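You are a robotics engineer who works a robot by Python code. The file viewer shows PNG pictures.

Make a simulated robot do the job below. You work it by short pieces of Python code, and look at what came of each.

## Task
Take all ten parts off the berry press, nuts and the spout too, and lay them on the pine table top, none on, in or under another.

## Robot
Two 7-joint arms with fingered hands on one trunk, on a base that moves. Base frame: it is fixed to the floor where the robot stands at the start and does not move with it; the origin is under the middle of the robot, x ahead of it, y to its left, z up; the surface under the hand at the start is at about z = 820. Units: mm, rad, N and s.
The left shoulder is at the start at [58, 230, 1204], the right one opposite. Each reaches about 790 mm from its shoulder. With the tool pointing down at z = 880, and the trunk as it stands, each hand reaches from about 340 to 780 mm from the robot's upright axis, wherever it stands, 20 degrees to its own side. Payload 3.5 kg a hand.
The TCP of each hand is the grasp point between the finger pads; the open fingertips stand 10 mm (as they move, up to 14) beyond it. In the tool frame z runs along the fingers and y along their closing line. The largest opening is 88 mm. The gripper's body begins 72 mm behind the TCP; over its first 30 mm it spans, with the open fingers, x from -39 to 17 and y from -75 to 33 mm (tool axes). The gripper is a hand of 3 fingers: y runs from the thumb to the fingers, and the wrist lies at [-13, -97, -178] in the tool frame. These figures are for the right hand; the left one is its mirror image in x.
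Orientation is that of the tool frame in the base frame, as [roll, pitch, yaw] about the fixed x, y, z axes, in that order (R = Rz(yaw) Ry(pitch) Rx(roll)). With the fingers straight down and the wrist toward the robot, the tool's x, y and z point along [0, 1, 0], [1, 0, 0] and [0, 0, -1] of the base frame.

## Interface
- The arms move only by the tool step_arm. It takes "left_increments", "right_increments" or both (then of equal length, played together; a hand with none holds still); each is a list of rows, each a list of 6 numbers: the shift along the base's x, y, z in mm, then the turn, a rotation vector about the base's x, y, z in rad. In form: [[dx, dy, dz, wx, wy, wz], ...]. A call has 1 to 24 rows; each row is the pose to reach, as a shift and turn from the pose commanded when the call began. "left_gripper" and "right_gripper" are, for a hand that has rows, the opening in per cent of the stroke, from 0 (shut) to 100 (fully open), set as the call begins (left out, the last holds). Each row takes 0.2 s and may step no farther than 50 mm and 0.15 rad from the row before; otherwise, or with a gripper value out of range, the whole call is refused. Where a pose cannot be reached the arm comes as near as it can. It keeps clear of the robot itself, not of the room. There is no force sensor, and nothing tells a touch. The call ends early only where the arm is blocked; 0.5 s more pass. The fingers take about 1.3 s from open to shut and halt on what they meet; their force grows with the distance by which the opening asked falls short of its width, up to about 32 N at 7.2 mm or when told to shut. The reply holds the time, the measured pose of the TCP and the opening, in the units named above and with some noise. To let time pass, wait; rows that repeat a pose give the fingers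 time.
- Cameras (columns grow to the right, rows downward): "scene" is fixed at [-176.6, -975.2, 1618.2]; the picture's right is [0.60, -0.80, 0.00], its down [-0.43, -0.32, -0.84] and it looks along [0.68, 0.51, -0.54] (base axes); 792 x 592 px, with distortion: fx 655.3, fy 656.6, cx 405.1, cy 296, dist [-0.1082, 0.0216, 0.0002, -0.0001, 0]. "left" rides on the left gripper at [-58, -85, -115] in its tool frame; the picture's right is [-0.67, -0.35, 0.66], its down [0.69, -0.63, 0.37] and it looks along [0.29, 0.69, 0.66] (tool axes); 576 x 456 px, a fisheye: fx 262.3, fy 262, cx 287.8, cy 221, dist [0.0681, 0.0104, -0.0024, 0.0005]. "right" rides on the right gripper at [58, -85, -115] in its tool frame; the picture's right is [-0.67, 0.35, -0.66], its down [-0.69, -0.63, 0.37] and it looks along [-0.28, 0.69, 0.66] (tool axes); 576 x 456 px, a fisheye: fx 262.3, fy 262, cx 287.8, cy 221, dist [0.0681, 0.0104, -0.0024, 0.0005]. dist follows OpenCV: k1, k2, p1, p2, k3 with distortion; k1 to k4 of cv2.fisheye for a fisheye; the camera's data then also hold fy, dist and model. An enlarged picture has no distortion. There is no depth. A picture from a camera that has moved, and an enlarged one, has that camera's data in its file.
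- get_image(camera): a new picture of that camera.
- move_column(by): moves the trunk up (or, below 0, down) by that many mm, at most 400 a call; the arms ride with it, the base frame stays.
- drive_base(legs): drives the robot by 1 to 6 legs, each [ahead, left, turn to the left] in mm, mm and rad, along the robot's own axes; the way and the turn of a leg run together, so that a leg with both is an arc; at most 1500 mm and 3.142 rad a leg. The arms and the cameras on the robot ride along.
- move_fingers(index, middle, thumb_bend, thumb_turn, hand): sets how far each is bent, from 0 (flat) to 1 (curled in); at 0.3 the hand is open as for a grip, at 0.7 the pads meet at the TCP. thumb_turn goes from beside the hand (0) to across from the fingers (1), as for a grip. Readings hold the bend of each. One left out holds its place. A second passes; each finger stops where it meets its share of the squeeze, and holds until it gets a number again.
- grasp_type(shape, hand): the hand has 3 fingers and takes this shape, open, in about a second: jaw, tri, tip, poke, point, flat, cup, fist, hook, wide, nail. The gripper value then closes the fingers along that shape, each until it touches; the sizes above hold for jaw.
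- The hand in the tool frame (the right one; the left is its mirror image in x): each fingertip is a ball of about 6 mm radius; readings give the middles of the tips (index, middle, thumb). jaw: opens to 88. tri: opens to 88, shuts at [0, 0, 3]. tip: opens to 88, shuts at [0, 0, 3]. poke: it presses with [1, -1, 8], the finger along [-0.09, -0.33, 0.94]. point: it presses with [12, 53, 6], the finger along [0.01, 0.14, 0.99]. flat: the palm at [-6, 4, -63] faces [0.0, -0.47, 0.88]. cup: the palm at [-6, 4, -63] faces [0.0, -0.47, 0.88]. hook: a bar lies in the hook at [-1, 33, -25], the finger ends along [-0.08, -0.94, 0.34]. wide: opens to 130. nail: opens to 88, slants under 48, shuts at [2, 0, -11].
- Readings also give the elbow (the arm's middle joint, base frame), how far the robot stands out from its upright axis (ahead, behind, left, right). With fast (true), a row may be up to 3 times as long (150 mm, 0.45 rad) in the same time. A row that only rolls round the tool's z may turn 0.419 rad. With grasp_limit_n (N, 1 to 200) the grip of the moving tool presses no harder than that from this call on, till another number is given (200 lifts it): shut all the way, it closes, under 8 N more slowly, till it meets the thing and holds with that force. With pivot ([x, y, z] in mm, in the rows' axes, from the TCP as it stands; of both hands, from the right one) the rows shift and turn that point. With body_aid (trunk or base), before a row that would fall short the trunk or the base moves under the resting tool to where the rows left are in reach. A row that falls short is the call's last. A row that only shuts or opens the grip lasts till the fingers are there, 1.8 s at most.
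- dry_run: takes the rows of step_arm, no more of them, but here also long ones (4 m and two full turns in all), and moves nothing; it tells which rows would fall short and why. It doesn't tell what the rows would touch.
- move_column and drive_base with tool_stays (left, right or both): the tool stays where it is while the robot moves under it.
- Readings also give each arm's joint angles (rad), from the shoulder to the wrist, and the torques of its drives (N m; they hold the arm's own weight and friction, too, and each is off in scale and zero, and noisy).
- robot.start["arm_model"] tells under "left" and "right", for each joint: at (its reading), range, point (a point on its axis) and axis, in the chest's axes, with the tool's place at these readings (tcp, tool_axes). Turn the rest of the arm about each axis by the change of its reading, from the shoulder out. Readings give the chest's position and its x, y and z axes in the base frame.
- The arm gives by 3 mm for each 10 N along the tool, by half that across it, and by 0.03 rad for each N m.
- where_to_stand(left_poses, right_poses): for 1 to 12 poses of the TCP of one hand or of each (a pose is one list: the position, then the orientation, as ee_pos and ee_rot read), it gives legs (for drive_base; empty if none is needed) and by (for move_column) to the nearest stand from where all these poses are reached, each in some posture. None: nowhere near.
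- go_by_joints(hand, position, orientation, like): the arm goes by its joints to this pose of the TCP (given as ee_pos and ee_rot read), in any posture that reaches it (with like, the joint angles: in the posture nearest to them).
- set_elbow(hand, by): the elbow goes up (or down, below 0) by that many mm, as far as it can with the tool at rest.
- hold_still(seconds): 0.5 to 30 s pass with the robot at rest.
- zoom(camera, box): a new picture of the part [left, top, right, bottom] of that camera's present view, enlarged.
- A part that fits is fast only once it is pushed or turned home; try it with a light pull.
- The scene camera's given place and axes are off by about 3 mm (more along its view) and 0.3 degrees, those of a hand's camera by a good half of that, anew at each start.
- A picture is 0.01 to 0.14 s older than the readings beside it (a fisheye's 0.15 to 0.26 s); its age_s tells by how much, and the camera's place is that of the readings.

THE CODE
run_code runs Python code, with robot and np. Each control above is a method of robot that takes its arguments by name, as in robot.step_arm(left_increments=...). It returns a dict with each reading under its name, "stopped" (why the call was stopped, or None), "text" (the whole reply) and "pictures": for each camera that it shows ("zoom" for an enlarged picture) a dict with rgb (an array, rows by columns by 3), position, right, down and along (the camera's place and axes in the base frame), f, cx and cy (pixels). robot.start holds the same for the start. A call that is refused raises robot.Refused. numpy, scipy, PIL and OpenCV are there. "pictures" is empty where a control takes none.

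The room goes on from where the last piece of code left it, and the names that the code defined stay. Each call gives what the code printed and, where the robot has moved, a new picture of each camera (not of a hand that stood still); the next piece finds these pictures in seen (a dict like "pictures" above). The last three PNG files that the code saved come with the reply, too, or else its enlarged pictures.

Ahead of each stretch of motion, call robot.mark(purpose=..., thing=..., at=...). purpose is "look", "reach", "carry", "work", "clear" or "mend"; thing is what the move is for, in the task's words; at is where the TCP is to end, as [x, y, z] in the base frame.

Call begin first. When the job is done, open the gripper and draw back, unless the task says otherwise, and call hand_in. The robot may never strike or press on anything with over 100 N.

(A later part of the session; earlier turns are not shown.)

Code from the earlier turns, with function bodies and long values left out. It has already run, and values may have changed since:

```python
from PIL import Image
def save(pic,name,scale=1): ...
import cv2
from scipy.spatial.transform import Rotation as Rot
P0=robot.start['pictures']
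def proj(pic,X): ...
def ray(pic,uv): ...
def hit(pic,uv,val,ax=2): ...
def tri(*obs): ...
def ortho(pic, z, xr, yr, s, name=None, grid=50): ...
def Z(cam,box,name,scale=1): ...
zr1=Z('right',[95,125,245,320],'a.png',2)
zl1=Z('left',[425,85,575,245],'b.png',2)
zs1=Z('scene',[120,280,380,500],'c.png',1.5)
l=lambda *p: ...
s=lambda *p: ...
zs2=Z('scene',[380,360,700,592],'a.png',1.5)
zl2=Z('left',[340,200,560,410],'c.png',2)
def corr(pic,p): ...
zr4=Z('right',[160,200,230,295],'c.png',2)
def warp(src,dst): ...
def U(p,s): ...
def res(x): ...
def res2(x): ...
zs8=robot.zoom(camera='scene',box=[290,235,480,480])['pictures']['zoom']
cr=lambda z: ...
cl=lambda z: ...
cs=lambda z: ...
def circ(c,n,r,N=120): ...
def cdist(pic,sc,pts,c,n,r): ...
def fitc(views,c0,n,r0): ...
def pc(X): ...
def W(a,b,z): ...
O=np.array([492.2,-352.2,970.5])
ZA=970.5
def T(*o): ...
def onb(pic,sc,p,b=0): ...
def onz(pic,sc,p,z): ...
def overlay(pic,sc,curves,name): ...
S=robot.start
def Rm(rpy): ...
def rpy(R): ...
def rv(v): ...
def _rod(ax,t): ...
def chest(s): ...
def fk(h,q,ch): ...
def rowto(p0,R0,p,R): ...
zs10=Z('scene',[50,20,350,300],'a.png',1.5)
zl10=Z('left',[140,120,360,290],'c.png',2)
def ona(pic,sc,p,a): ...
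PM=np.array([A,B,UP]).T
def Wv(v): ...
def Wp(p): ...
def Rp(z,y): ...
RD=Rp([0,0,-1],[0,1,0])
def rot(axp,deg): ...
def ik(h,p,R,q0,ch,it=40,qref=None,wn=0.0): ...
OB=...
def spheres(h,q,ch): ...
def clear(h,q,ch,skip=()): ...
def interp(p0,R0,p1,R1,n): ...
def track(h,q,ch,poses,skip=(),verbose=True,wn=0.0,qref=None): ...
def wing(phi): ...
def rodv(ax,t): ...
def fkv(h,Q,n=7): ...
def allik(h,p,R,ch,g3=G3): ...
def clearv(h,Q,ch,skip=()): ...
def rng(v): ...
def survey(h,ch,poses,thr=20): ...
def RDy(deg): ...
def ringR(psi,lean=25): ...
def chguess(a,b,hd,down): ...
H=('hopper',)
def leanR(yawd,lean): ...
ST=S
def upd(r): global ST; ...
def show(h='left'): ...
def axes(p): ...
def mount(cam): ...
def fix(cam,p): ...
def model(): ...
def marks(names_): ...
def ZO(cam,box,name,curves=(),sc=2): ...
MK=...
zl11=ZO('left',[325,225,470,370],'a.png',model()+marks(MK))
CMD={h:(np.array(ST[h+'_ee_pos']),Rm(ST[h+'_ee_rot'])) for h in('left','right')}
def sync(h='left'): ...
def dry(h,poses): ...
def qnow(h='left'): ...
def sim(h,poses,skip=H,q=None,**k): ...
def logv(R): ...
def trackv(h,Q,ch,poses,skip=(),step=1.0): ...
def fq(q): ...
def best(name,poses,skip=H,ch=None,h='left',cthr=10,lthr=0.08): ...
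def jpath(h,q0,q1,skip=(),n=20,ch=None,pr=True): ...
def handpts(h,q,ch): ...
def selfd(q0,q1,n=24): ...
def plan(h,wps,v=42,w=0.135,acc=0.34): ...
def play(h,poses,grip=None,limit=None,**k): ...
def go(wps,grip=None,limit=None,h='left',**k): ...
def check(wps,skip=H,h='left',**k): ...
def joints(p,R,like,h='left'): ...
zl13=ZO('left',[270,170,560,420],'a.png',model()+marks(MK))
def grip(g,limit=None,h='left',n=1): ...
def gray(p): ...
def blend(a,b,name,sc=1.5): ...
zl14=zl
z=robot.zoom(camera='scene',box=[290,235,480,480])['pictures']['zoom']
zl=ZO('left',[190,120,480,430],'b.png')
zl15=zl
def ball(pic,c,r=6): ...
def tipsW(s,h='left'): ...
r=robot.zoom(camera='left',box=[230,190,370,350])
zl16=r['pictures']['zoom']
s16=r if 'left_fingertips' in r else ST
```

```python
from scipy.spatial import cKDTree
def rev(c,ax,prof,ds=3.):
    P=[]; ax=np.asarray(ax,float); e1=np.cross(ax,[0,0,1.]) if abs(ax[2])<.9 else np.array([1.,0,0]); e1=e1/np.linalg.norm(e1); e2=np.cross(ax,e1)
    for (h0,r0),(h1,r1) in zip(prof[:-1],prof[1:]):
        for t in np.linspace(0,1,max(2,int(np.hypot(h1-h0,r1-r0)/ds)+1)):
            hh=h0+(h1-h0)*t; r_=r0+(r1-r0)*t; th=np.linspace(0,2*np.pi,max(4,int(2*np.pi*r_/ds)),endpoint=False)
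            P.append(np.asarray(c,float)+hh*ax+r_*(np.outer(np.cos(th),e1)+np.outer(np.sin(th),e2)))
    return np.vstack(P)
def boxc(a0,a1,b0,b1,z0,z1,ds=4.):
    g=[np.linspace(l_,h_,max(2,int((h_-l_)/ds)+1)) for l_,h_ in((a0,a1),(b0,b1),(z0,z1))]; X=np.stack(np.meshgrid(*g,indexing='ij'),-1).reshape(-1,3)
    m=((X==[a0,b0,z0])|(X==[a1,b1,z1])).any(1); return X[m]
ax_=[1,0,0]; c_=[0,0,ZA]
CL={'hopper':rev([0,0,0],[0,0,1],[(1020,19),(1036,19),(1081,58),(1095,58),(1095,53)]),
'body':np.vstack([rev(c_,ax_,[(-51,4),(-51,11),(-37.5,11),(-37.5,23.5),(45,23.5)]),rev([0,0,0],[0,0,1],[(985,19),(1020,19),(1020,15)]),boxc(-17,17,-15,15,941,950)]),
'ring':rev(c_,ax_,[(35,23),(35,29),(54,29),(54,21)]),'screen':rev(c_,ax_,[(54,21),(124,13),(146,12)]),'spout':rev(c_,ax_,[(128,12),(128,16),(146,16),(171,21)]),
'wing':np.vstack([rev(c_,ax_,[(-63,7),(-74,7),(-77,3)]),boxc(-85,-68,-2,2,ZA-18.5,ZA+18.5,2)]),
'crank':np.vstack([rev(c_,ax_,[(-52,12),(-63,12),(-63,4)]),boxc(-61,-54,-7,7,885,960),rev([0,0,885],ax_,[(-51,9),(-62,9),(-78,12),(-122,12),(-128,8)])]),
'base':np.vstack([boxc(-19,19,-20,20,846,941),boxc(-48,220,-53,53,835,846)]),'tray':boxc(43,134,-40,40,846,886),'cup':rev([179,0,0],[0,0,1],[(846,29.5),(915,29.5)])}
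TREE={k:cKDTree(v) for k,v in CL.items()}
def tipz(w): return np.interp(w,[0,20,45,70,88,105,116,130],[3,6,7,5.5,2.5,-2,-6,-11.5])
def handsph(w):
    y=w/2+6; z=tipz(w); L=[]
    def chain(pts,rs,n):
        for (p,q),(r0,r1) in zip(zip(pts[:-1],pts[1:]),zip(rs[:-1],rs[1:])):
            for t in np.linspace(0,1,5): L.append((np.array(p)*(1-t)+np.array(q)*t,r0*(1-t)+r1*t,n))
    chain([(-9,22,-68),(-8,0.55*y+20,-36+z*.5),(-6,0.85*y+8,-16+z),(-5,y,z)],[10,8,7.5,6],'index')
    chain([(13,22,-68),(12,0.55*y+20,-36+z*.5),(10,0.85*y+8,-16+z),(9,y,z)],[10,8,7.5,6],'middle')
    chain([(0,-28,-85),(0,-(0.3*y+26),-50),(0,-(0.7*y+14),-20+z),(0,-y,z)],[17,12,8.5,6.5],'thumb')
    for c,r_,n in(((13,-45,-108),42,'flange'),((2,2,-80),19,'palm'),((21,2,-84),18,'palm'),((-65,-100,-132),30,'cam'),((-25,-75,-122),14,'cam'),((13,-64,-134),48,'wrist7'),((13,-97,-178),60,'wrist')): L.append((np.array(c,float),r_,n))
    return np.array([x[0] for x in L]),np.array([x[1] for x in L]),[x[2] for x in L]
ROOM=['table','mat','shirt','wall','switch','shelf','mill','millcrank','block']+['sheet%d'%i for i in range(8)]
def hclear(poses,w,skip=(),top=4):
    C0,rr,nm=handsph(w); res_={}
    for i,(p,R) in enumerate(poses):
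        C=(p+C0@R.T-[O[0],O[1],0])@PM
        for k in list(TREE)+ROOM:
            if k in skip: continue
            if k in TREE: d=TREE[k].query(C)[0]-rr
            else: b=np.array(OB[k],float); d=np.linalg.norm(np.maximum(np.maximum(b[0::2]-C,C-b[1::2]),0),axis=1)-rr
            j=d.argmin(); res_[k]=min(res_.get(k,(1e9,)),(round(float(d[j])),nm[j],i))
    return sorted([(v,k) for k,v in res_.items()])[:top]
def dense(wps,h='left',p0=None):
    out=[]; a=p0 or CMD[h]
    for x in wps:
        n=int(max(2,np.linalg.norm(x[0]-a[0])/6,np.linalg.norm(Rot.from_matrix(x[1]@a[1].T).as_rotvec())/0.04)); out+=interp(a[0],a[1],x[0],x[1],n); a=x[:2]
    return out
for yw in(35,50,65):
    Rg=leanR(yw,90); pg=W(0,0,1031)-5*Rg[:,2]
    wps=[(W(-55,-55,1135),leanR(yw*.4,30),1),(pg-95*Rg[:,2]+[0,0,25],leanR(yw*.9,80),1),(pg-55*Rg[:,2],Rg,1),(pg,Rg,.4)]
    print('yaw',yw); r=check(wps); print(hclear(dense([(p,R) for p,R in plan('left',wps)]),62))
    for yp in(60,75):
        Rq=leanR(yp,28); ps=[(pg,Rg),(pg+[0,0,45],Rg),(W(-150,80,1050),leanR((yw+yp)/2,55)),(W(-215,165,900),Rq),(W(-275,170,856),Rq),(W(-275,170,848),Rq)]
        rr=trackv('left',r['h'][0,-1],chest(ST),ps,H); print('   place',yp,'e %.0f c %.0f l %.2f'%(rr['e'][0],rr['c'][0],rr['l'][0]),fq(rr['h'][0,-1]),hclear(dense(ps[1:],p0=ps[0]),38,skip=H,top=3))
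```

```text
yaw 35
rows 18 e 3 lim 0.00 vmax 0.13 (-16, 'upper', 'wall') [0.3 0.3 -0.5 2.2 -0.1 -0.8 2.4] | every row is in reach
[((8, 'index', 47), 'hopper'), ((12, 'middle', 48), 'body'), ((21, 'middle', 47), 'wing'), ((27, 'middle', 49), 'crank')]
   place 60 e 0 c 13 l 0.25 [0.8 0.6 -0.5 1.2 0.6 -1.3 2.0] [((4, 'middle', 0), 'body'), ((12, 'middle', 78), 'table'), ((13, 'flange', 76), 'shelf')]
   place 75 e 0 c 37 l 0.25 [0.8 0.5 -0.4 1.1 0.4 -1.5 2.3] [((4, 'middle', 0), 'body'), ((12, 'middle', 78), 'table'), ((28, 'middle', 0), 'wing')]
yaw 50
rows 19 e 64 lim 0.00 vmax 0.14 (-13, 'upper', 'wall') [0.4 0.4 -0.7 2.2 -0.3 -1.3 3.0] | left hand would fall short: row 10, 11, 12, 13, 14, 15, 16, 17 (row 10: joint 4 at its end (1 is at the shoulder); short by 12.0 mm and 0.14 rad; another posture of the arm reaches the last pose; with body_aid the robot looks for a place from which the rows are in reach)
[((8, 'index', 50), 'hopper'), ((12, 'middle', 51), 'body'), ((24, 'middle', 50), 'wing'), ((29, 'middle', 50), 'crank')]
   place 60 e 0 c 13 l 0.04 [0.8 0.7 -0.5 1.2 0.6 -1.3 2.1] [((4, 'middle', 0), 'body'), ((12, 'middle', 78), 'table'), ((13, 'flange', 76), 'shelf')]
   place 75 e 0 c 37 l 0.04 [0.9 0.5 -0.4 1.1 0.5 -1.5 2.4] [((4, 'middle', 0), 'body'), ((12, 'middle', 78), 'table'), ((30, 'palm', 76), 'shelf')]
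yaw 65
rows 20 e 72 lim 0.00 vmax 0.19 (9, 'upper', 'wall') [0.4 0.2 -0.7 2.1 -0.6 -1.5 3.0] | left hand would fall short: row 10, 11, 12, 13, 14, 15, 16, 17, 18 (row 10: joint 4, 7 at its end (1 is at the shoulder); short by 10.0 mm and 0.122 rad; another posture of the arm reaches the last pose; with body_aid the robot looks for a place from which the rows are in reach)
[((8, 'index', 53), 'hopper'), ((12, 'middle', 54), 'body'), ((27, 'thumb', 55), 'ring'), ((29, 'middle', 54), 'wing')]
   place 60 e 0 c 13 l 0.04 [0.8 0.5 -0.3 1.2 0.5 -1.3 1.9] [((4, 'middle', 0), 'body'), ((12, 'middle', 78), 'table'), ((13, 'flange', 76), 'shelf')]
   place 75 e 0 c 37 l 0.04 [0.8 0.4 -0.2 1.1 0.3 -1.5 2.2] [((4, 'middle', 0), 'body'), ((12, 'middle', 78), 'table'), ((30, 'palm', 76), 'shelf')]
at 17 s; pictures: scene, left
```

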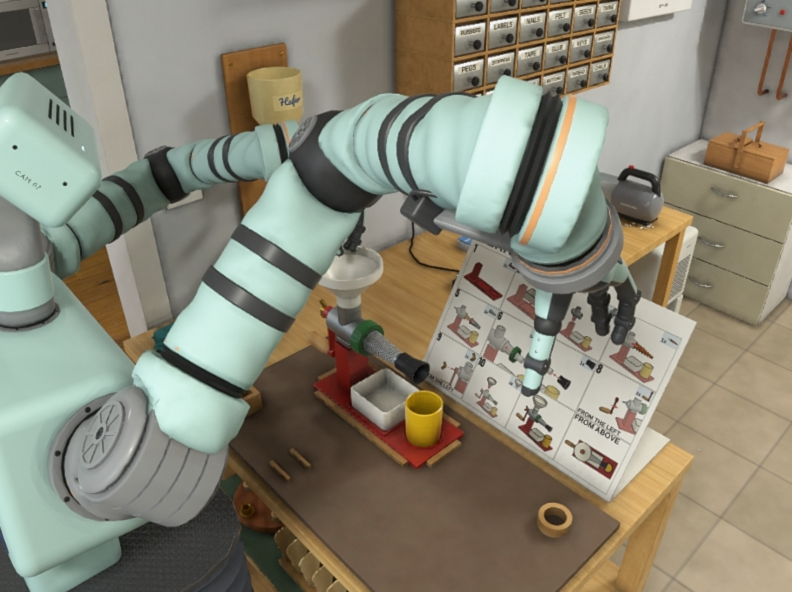

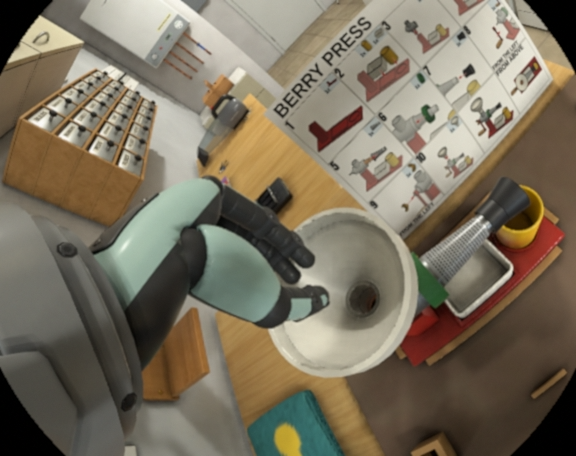

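```python
def vline(o1,o2):
    (p1,d1),(p2,d2)=o1,o2; t=np.linalg.solve(np.array([d1[:2],-d2[:2]]).T,(p2-p1)[:2]); return pc(p1+t[0]*d1),pc(p2+t[1]*d2)
L13=fix('left',zl13)
for ps_,pl_ in(((515,870),(40,795)),((430,870),(50,940)),((355,870),(50,940))):
    print(ps_,pl_,vline(ray(cs(zs10),U(ps_,1.5)),ray(L13,U(pl_,2))))
L2=cl(zl2)
for ps_,pl_ in(((515,870),(100,351)),((430,870),(100,442)),((355,870),(100,455))):
    print(ps_,pl_,vline(ray(cs(zs10),U(ps_,1.5)),ray(L2,U(pl_,2))))
print('table FL',tri((L13,U((146,1031),2)),(cs(zs1),U((93,246),1.5)),(L2,U((280,479),2))), onz(L13,2,(146,1031),820))
zs=Z('scene',[60,0,260,340],'a.png',1.5)
Image.fromarray(P0['scene']['rgb'][0:420,0:260].astype(np.uint8)).resize((780,1260),Image.LANCZOS).save('b.png')
```

```text
(515, 870) (40, 795) (array([-474.4, -129.1,  864.9]), array([-474.4, -129.1,  860. ]))
(430, 870) (50, 940) (array([-463.7, -188.9,  896. ]), array([-463.7, -188.9,  876.4]))
(355, 870) (50, 940) (array([-562.6, -209.1,  858.4]), array([-562.6, -209.1,  802.2]))
(515, 870) (100, 351) (array([-481.7, -126.5,  860.4]), array([-481.7, -126.5, 1010.9]))
(430, 870) (100, 442) (array([-456.3, -191.1,  900.5]), array([-456.3, -191.1, 1073.5]))
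(355, 870) (100, 455) (array([-636.3, -189.4,  815.2]), array([-636.3, -189.4,  845.6]))
table FL (array([324.5, 138.3, 815.7]), [0.8, 1.0, 1.1]) [-450.2 -248.7  820. ]
at 17 s; pictures: a.png, b.png
```

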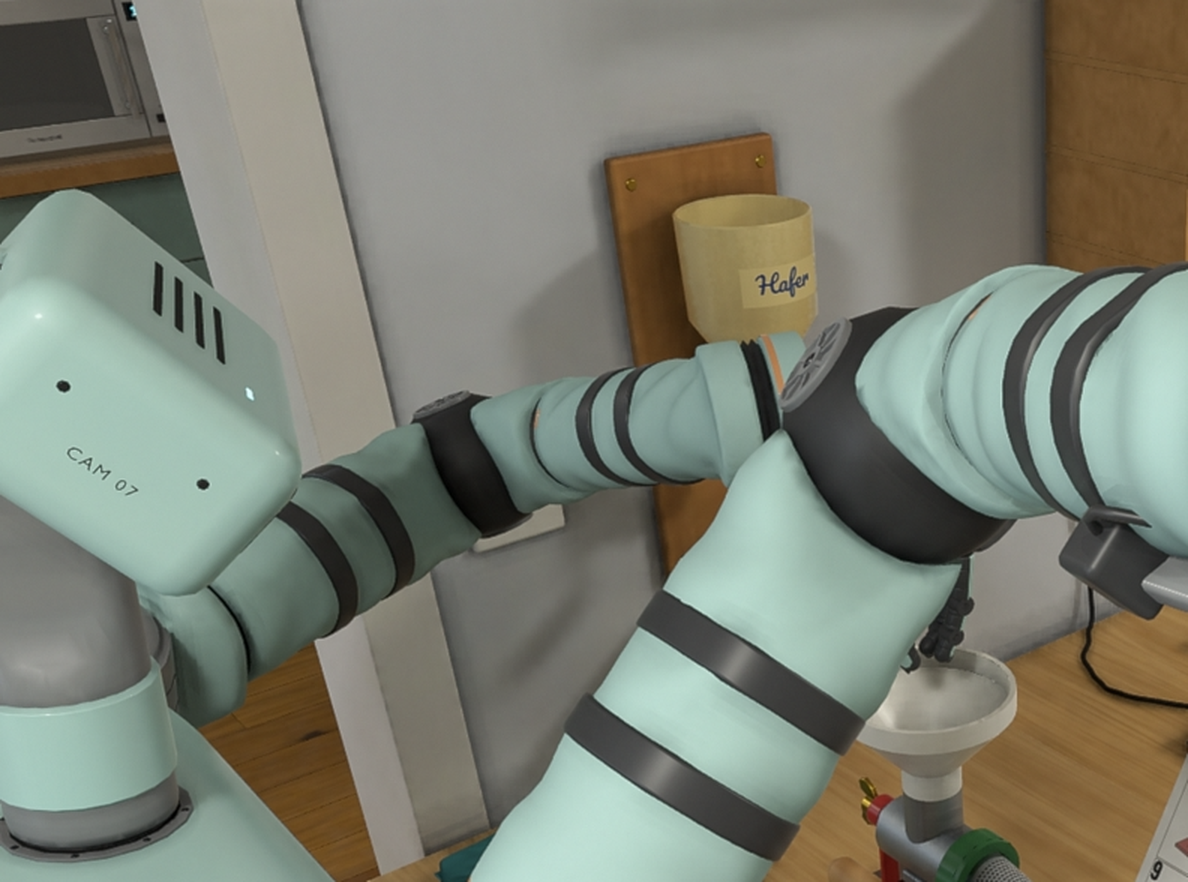

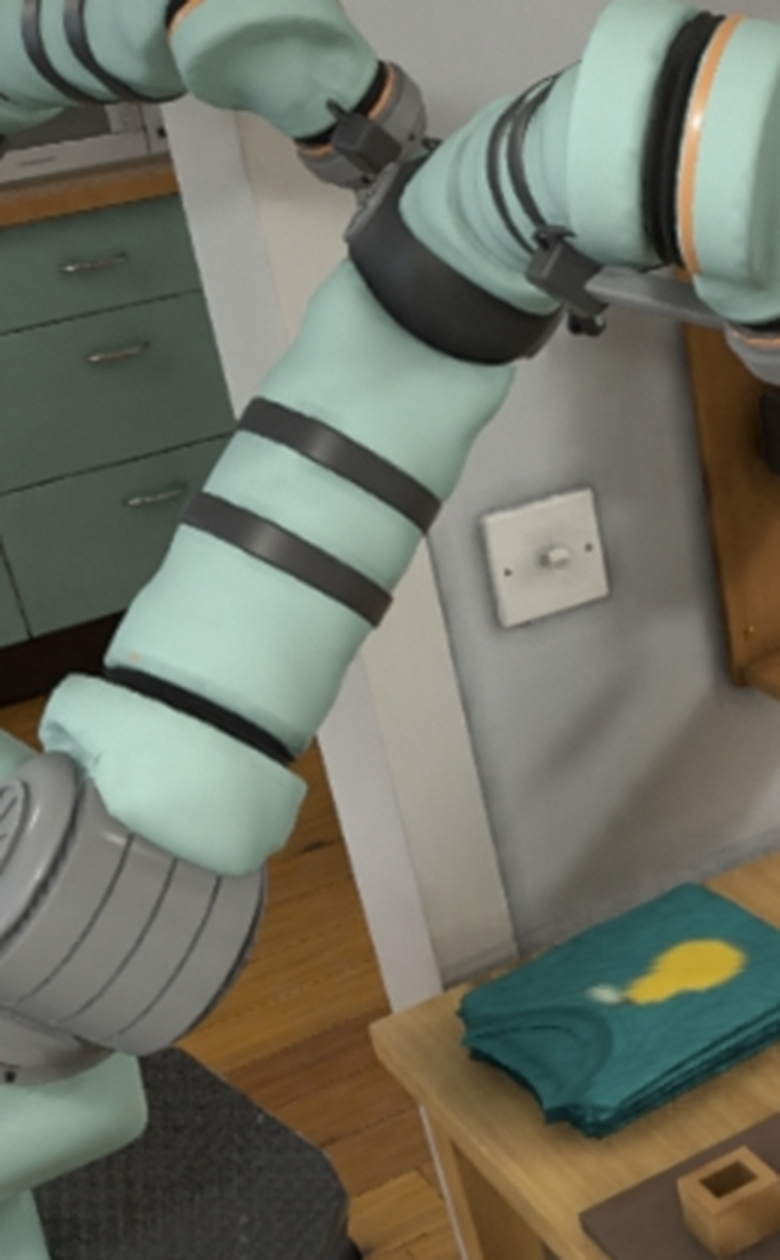

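```python
OB['wall']=(-620,-456,-196,1500,0,2500); OB['switch']=(-480,-452,-90,10,1050,1140)
L11=fix('left',zl11); L14=fix('left',zl14); L15=fix('left',zl15)
print('sheet corner',T((cr(zr4),2,(537,183)),(L11,2,(203,319)),(L15,2,(687,387))))
print('sheet frame corner',T((cr(zr4),2,(584,197)),(L11,2,(205,297))))
print('sheet foot back',T((cl(zl1),2,(108,493)),(cr(zr1),2,(108,493))) if 0 else '')
print('table BR',T((cs(zs2),1.5,(1146,365)),(cr(zr1),2,(0,0))) if 0 else '')
for yw in(0,15,25):
    Rg=leanR(yw,90); pg=W(0,0,1031)-5*Rg[:,2]
    wps=[(W(-70,-30,1130),leanR(yw*.4,35),1),(pg-95*Rg[:,2]+[0,0,25],leanR(yw*.9,80),1),(pg-55*Rg[:,2],Rg,1),(pg,Rg,.4)]
    print('yaw',yw); r=check(wps); print(hclear(dense([(p,R) for p,R in plan('left',wps)]),62))
    for yp in(75,):
        Rq=leanR(yp,28); ps=[(pg,Rg),(pg+[0,0,45],Rg),(W(-150,80,1050),leanR((yw+yp)/2,55)),(W(-215,165,900),Rq),(W(-275,170,856),Rq),(W(-275,170,848),Rq)]
        rr=trackv('left',r['h'][0,-1],chest(ST),ps,H); print('   place',yp,'e %.0f c %.0f l %.2f'%(rr['e'][0],rr['c'][0],rr['l'][0]),fq(rr['h'][0,-1]),hclear(dense(ps[1:],p0=ps[0]),38,skip=H,top=3))
```

```text
sheet corner (array([ 45. , 113.6, 836. ]), [1.8, 0.2, 1.9])
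sheet frame corner (array([ 51.5, 119.7, 836.3]), [0.5, 0.5])
sheet foot back 
table BR 
yaw 0
rows 17 e 0 lim 0.37 vmax 0.08 (15, 'palm', 'body') [0.4 0.3 -0.1 1.9 1.5 -0.9 1.0] | every row is in reach
[((3, 'palm', 46), 'wing'), ((8, 'index', 44), 'hopper'), ((12, 'middle', 45), 'body'), ((20, 'palm', 46), 'crank')]
   place 75 e 0 c 37 l 0.46 [0.8 0.4 -0.3 1.1 0.4 -1.5 2.2] [((4, 'middle', 0), 'body'), ((10, 'palm', 0), 'wing'), ((12, 'middle', 77), 'table')]
yaw 15
rows 17 e 0 lim 0.25 vmax 0.08 (12, 'palm', 'body') [0.3 0.3 -0.2 2.1 1.0 -0.7 1.4] | every row is in reach
[((8, 'index', 45), 'hopper'), ((10, 'palm', 47), 'wing'), ((12, 'middle', 46), 'body'), ((22, 'palm', 47), 'crank')]
   place 75 e 0 c 37 l 0.35 [0.8 0.4 -0.2 1.1 0.3 -1.5 2.2] [((4, 'middle', 0), 'body'), ((12, 'middle', 78), 'table'), ((15, 'palm', 0), 'wing')]
yaw 25
rows 17 e 0 lim 0.13 vmax 0.09 (9, 'palm', 'body') [0.2 0.2 -0.3 2.1 0.5 -0.7 1.8] | every row is in reach
[((8, 'index', 45), 'hopper'), ((12, 'middle', 46), 'body'), ((20, 'middle', 45), 'wing'), ((27, 'middle', 46), 'crank')]
   place 75 e 0 c 37 l 0.29 [0.8 0.4 -0.2 1.1 0.3 -1.5 2.2] [((4, 'middle', 0), 'body'), ((12, 'middle', 78), 'table'), ((26, 'palm', 0), 'wing')]
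at 17 s; pictures: scene
```

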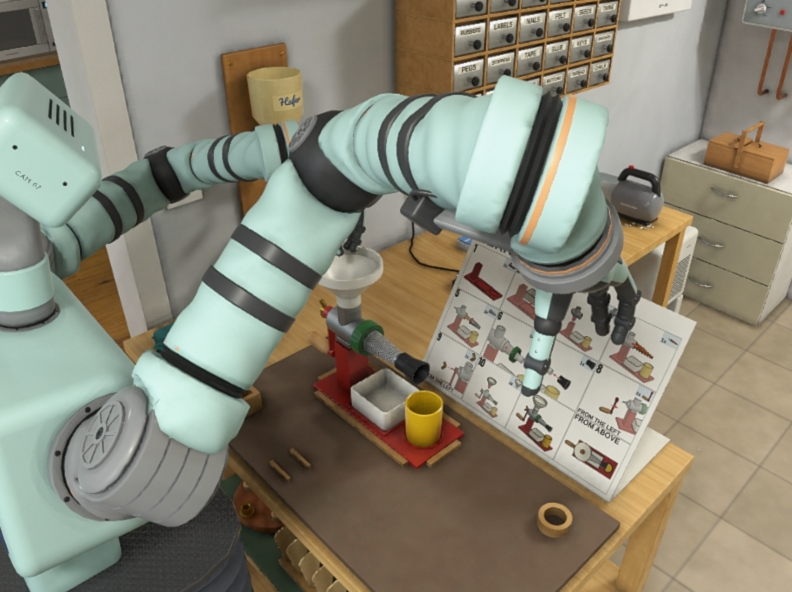

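```python
zr17=Z('right',[150,155,250,255],'a.png',2)
zs17=Z('scene',[560,410,710,560],'b.png',1.5)
zl17=Z('left',[470,20,576,130],'c.png',2)
```

```text
at 17 s; pictures: a.png, b.png, c.png
```

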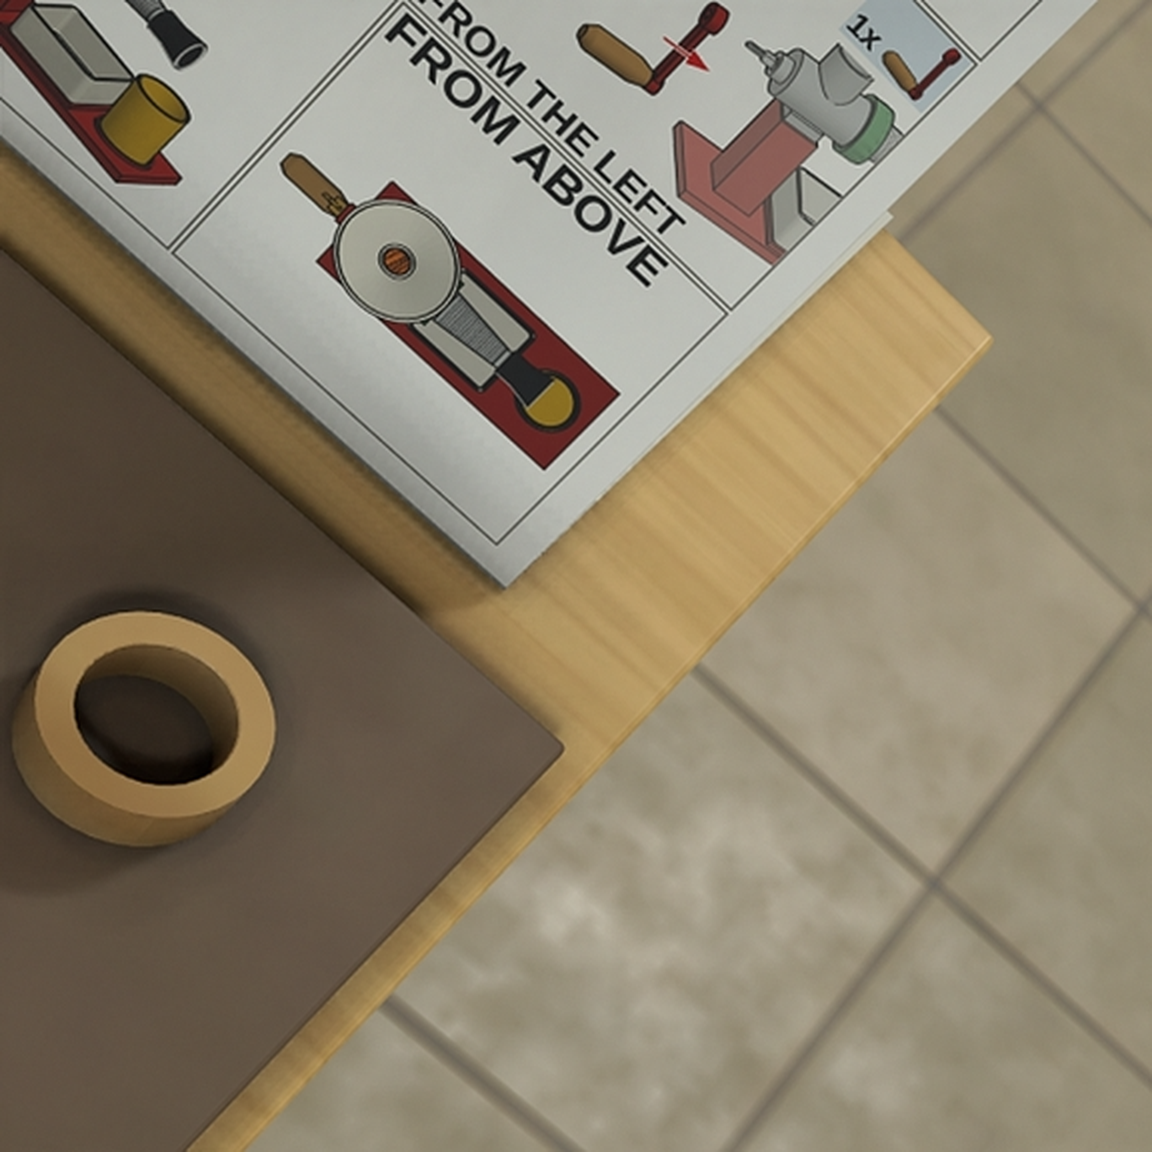

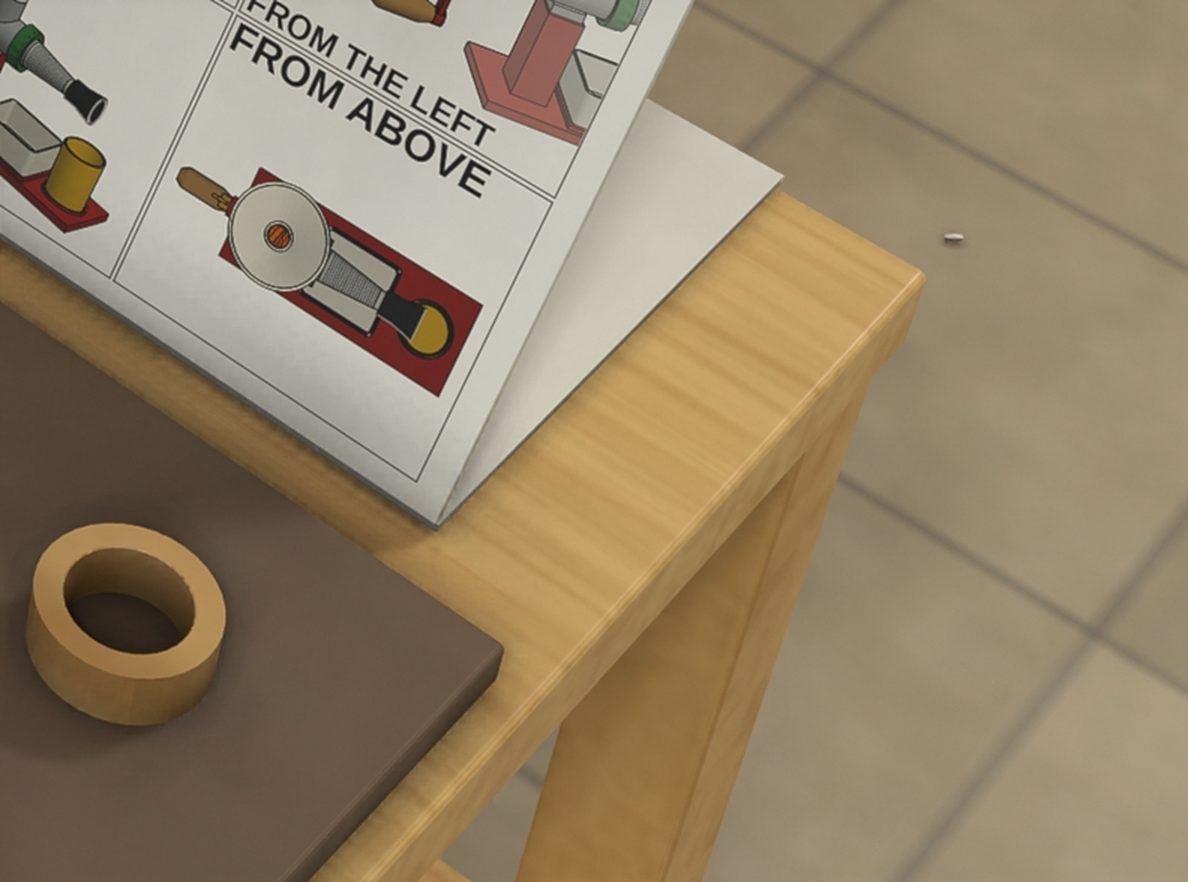

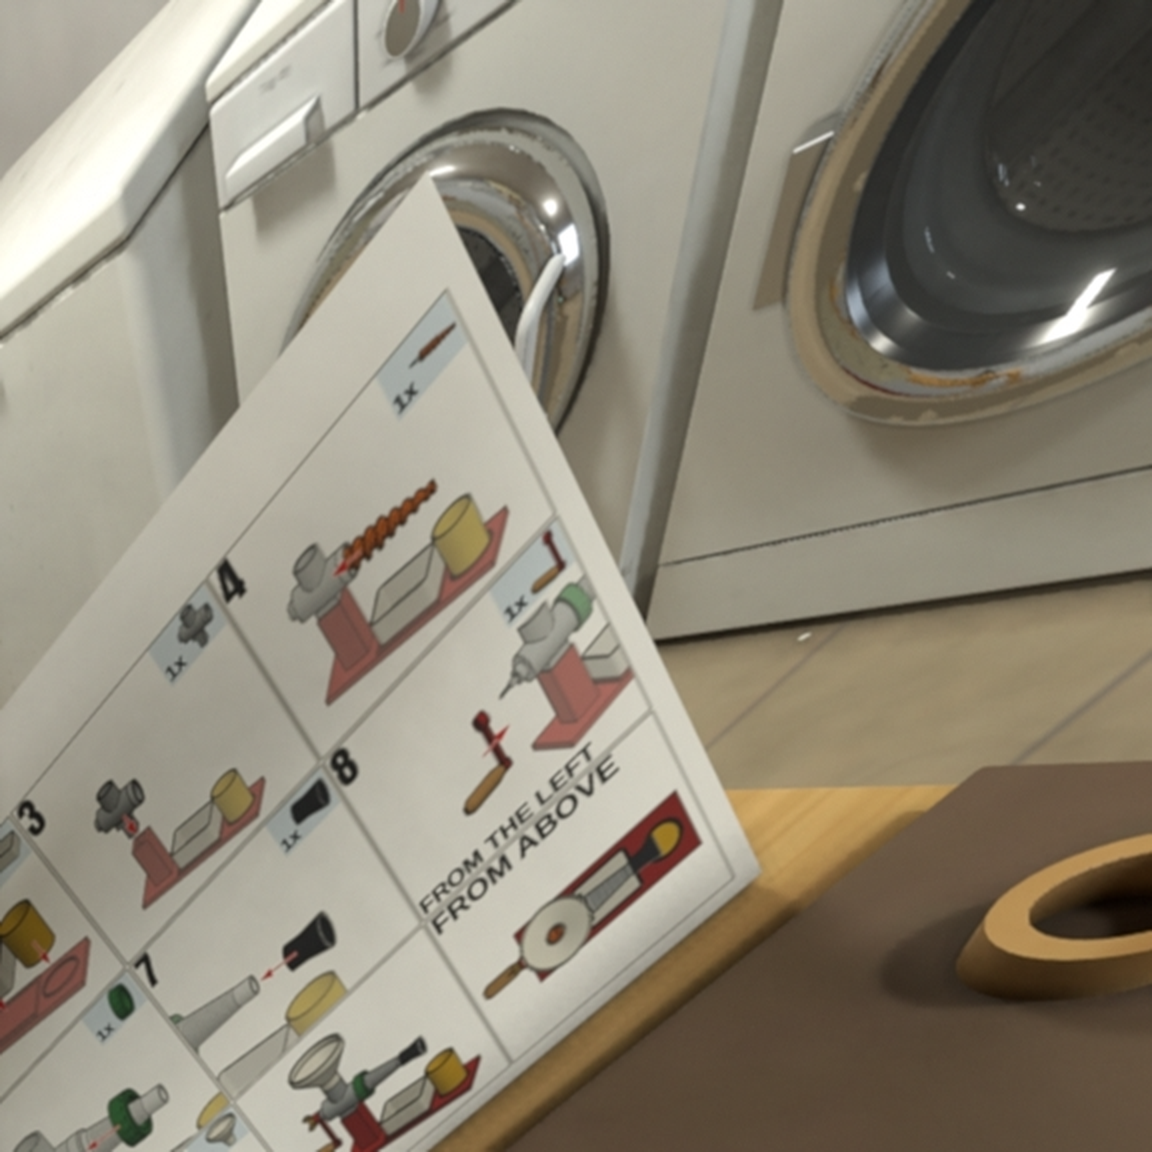

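```python
R17=fix('right',zr17); S17=cs(zs17); L17=fix('left',zl17)
print('sheet BR',T((R17,2,(506,588)),(S17,1.5,(437,526)),(L17,2,(760,874))),T((S17,1.5,(437,526)),(L17,2,(760,874))))
print('mat BR',T((R17,2,(565,748)),(S17,1.5,(503,647)),(L17,2,(978,767))),T((S17,1.5,(503,647)),(L17,2,(978,767))))
m=T((S17,1.5,(503,647)),(L17,2,(978,767)))[0]
print('mat bottom',ona(S17,1.5,(496,680),m[0]))
print('table BR',T((R17,2,(990,336)),(S17,1.5,(921,272))),'foot',T((R17,2,(893,213)),(S17,1.5,(784,176))))
```

```text
sheet BR (array([462. , 118.9, 823.9]), [2.6, 2.4, 0.2]) (array([463. , 120.2, 824.1]), [1.1, 1.1])
mat BR (array([498.7,  89.1, 834.8]), [2.8, 1.7, 1.1]) (array([499.4,  90.3, 835.1]), [0.3, 0.3])
mat bottom [499.4  92.3 820.5]
table BR (array([506. , 312.7, 814.1]), [2.5, 2.5]) foot (array([459.6, 318.9, 815.1]), [2.1, 2.1])
at 17 s; pictures: none, as the robot has not moved
```

```python
yw=21; Rg=leanR(yw,90); pg=W(0,0,1031)-5*Rg[:,2]
wps=[(W(-70,-30,1130),leanR(yw*.4,35),1),(pg-95*Rg[:,2]+[0,0,25],leanR(yw*.9,80),1),(pg-55*Rg[:,2],Rg,.8)]
print(hclear(dense(plan('left',wps)),64),hclear(dense(plan('left',wps)),20))
robot.mark(purpose='mend',thing='hopper',at=pg.tolist())
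go(wps,grip=64/1.3,limit=200); show()
zl18=ZO('left',[220,130,460,400],'a.png',model()+marks(MK))
zs=ZO('scene',[290,250,410,370],'b.png',[ball(cs(P0['scene']),c) for c in tipsW(ST)],1.5)
```

```text
[((17, 'index', 20), 'hopper'), ((24, 'middle', 40), 'wing'), ((35, 'middle', 40), 'body'), ((35, 'middle', 40), 'crank')] [((14, 'index', 20), 'hopper'), ((23, 'middle', 40), 'wing'), ((28, 'middle', 40), 'body'), ((32, 'middle', 40), 'crank')]
rows 15 off [-0.  -1.1  0.3] [1.0, 3.0, -3.0] mrad
t 20.5 left tcp [ -56.   -22.6 1031.3] z [0.935, 0.355, -0.002] y [-0.355, 0.935, 0.002] w 66.6
   q [0.152, 0.433, -0.164, 2.203, 0.805, -0.623, 1.606] elbow [-301.3 -417.3  898.2] tips [[-5.4, 37.8, 3.1], [8.5, 38.2, 4.1], [-0.3, -38.4, 2.9]] tau [7.07, 2.23, 3.08, 3.59, -0.13, 0.21, 0.04]
at 21 s; pictures: scene, left, a.png, b.png
```

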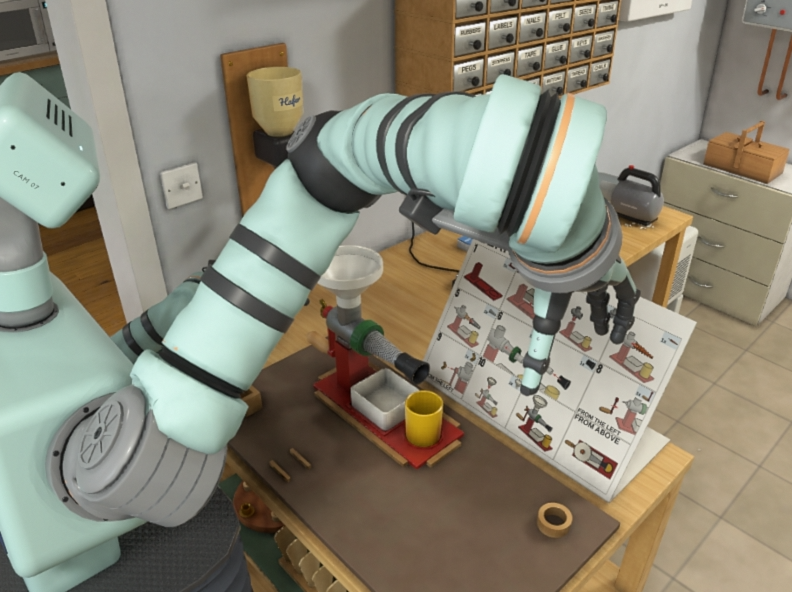

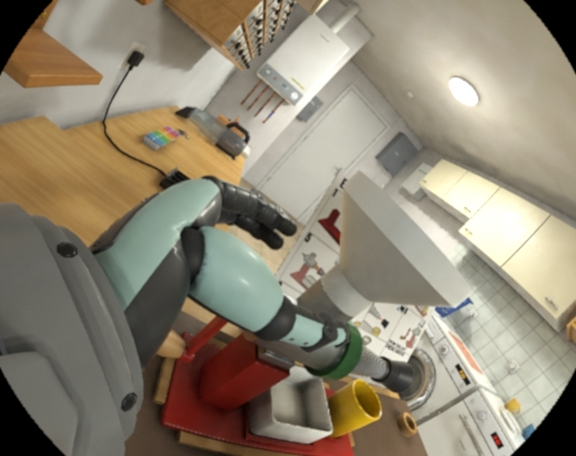

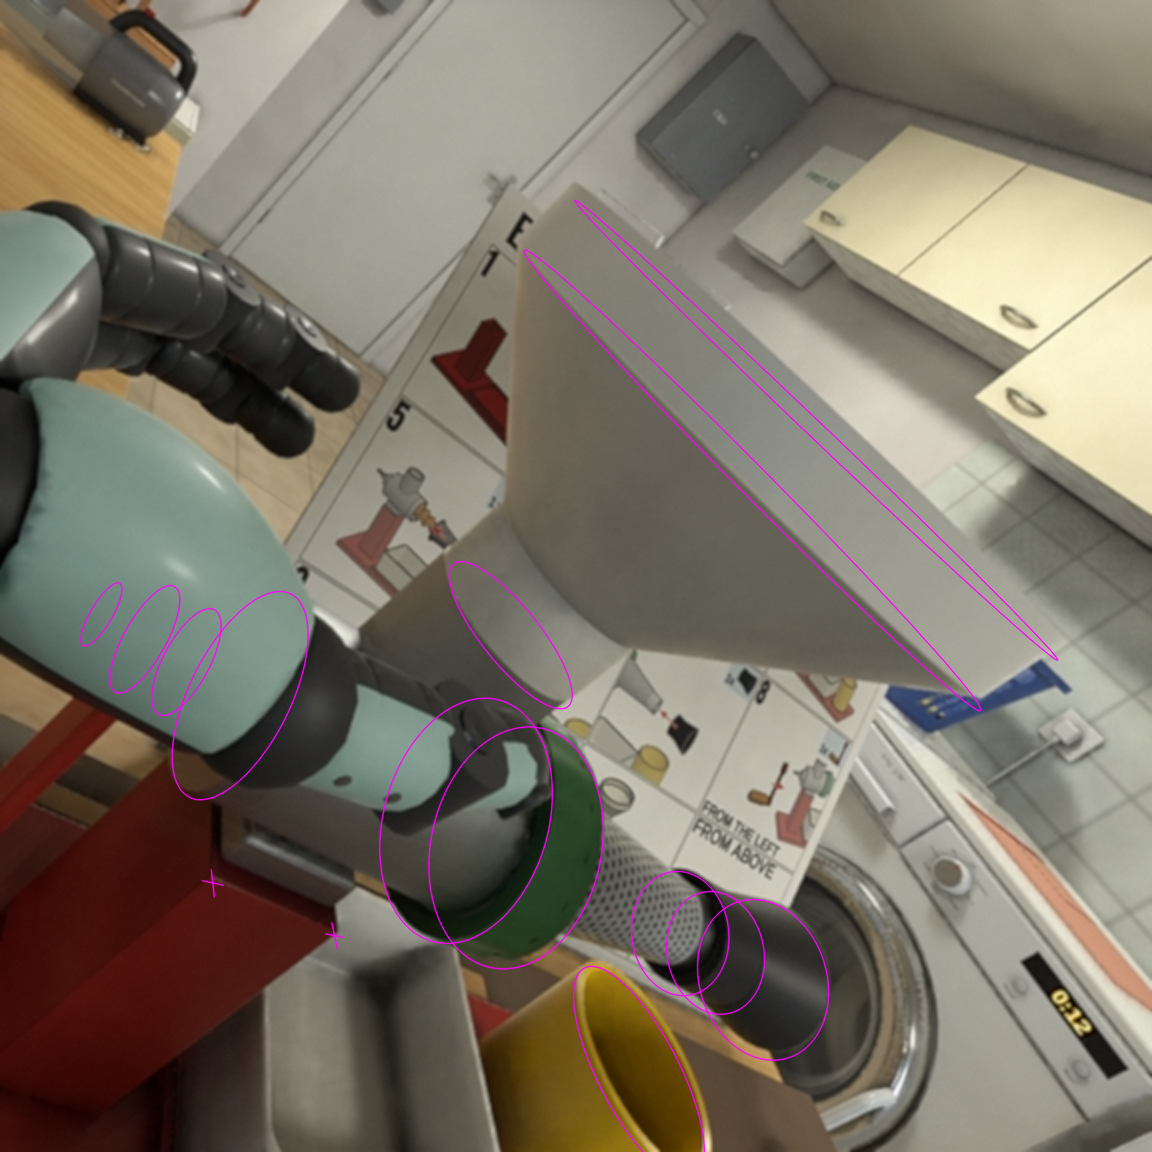

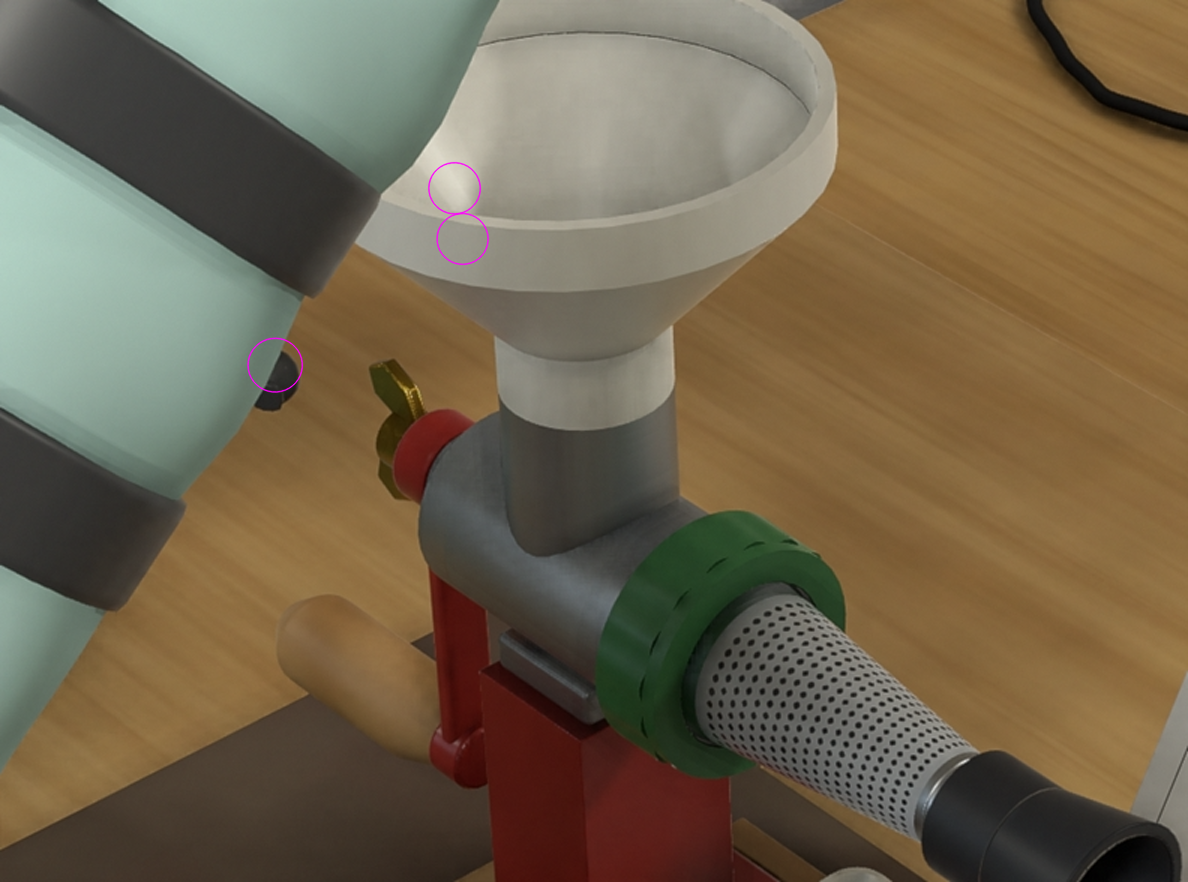

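```python
zl19=Z('left',[150,320,300,456],'a.png',2)
zl20=Z('left',[290,310,430,450],'b.png',2)
zl21=Z('left',[20,0,320,200],'c.png',2)
```

```text
at 21 s; pictures: a.png, b.png, c.png
```

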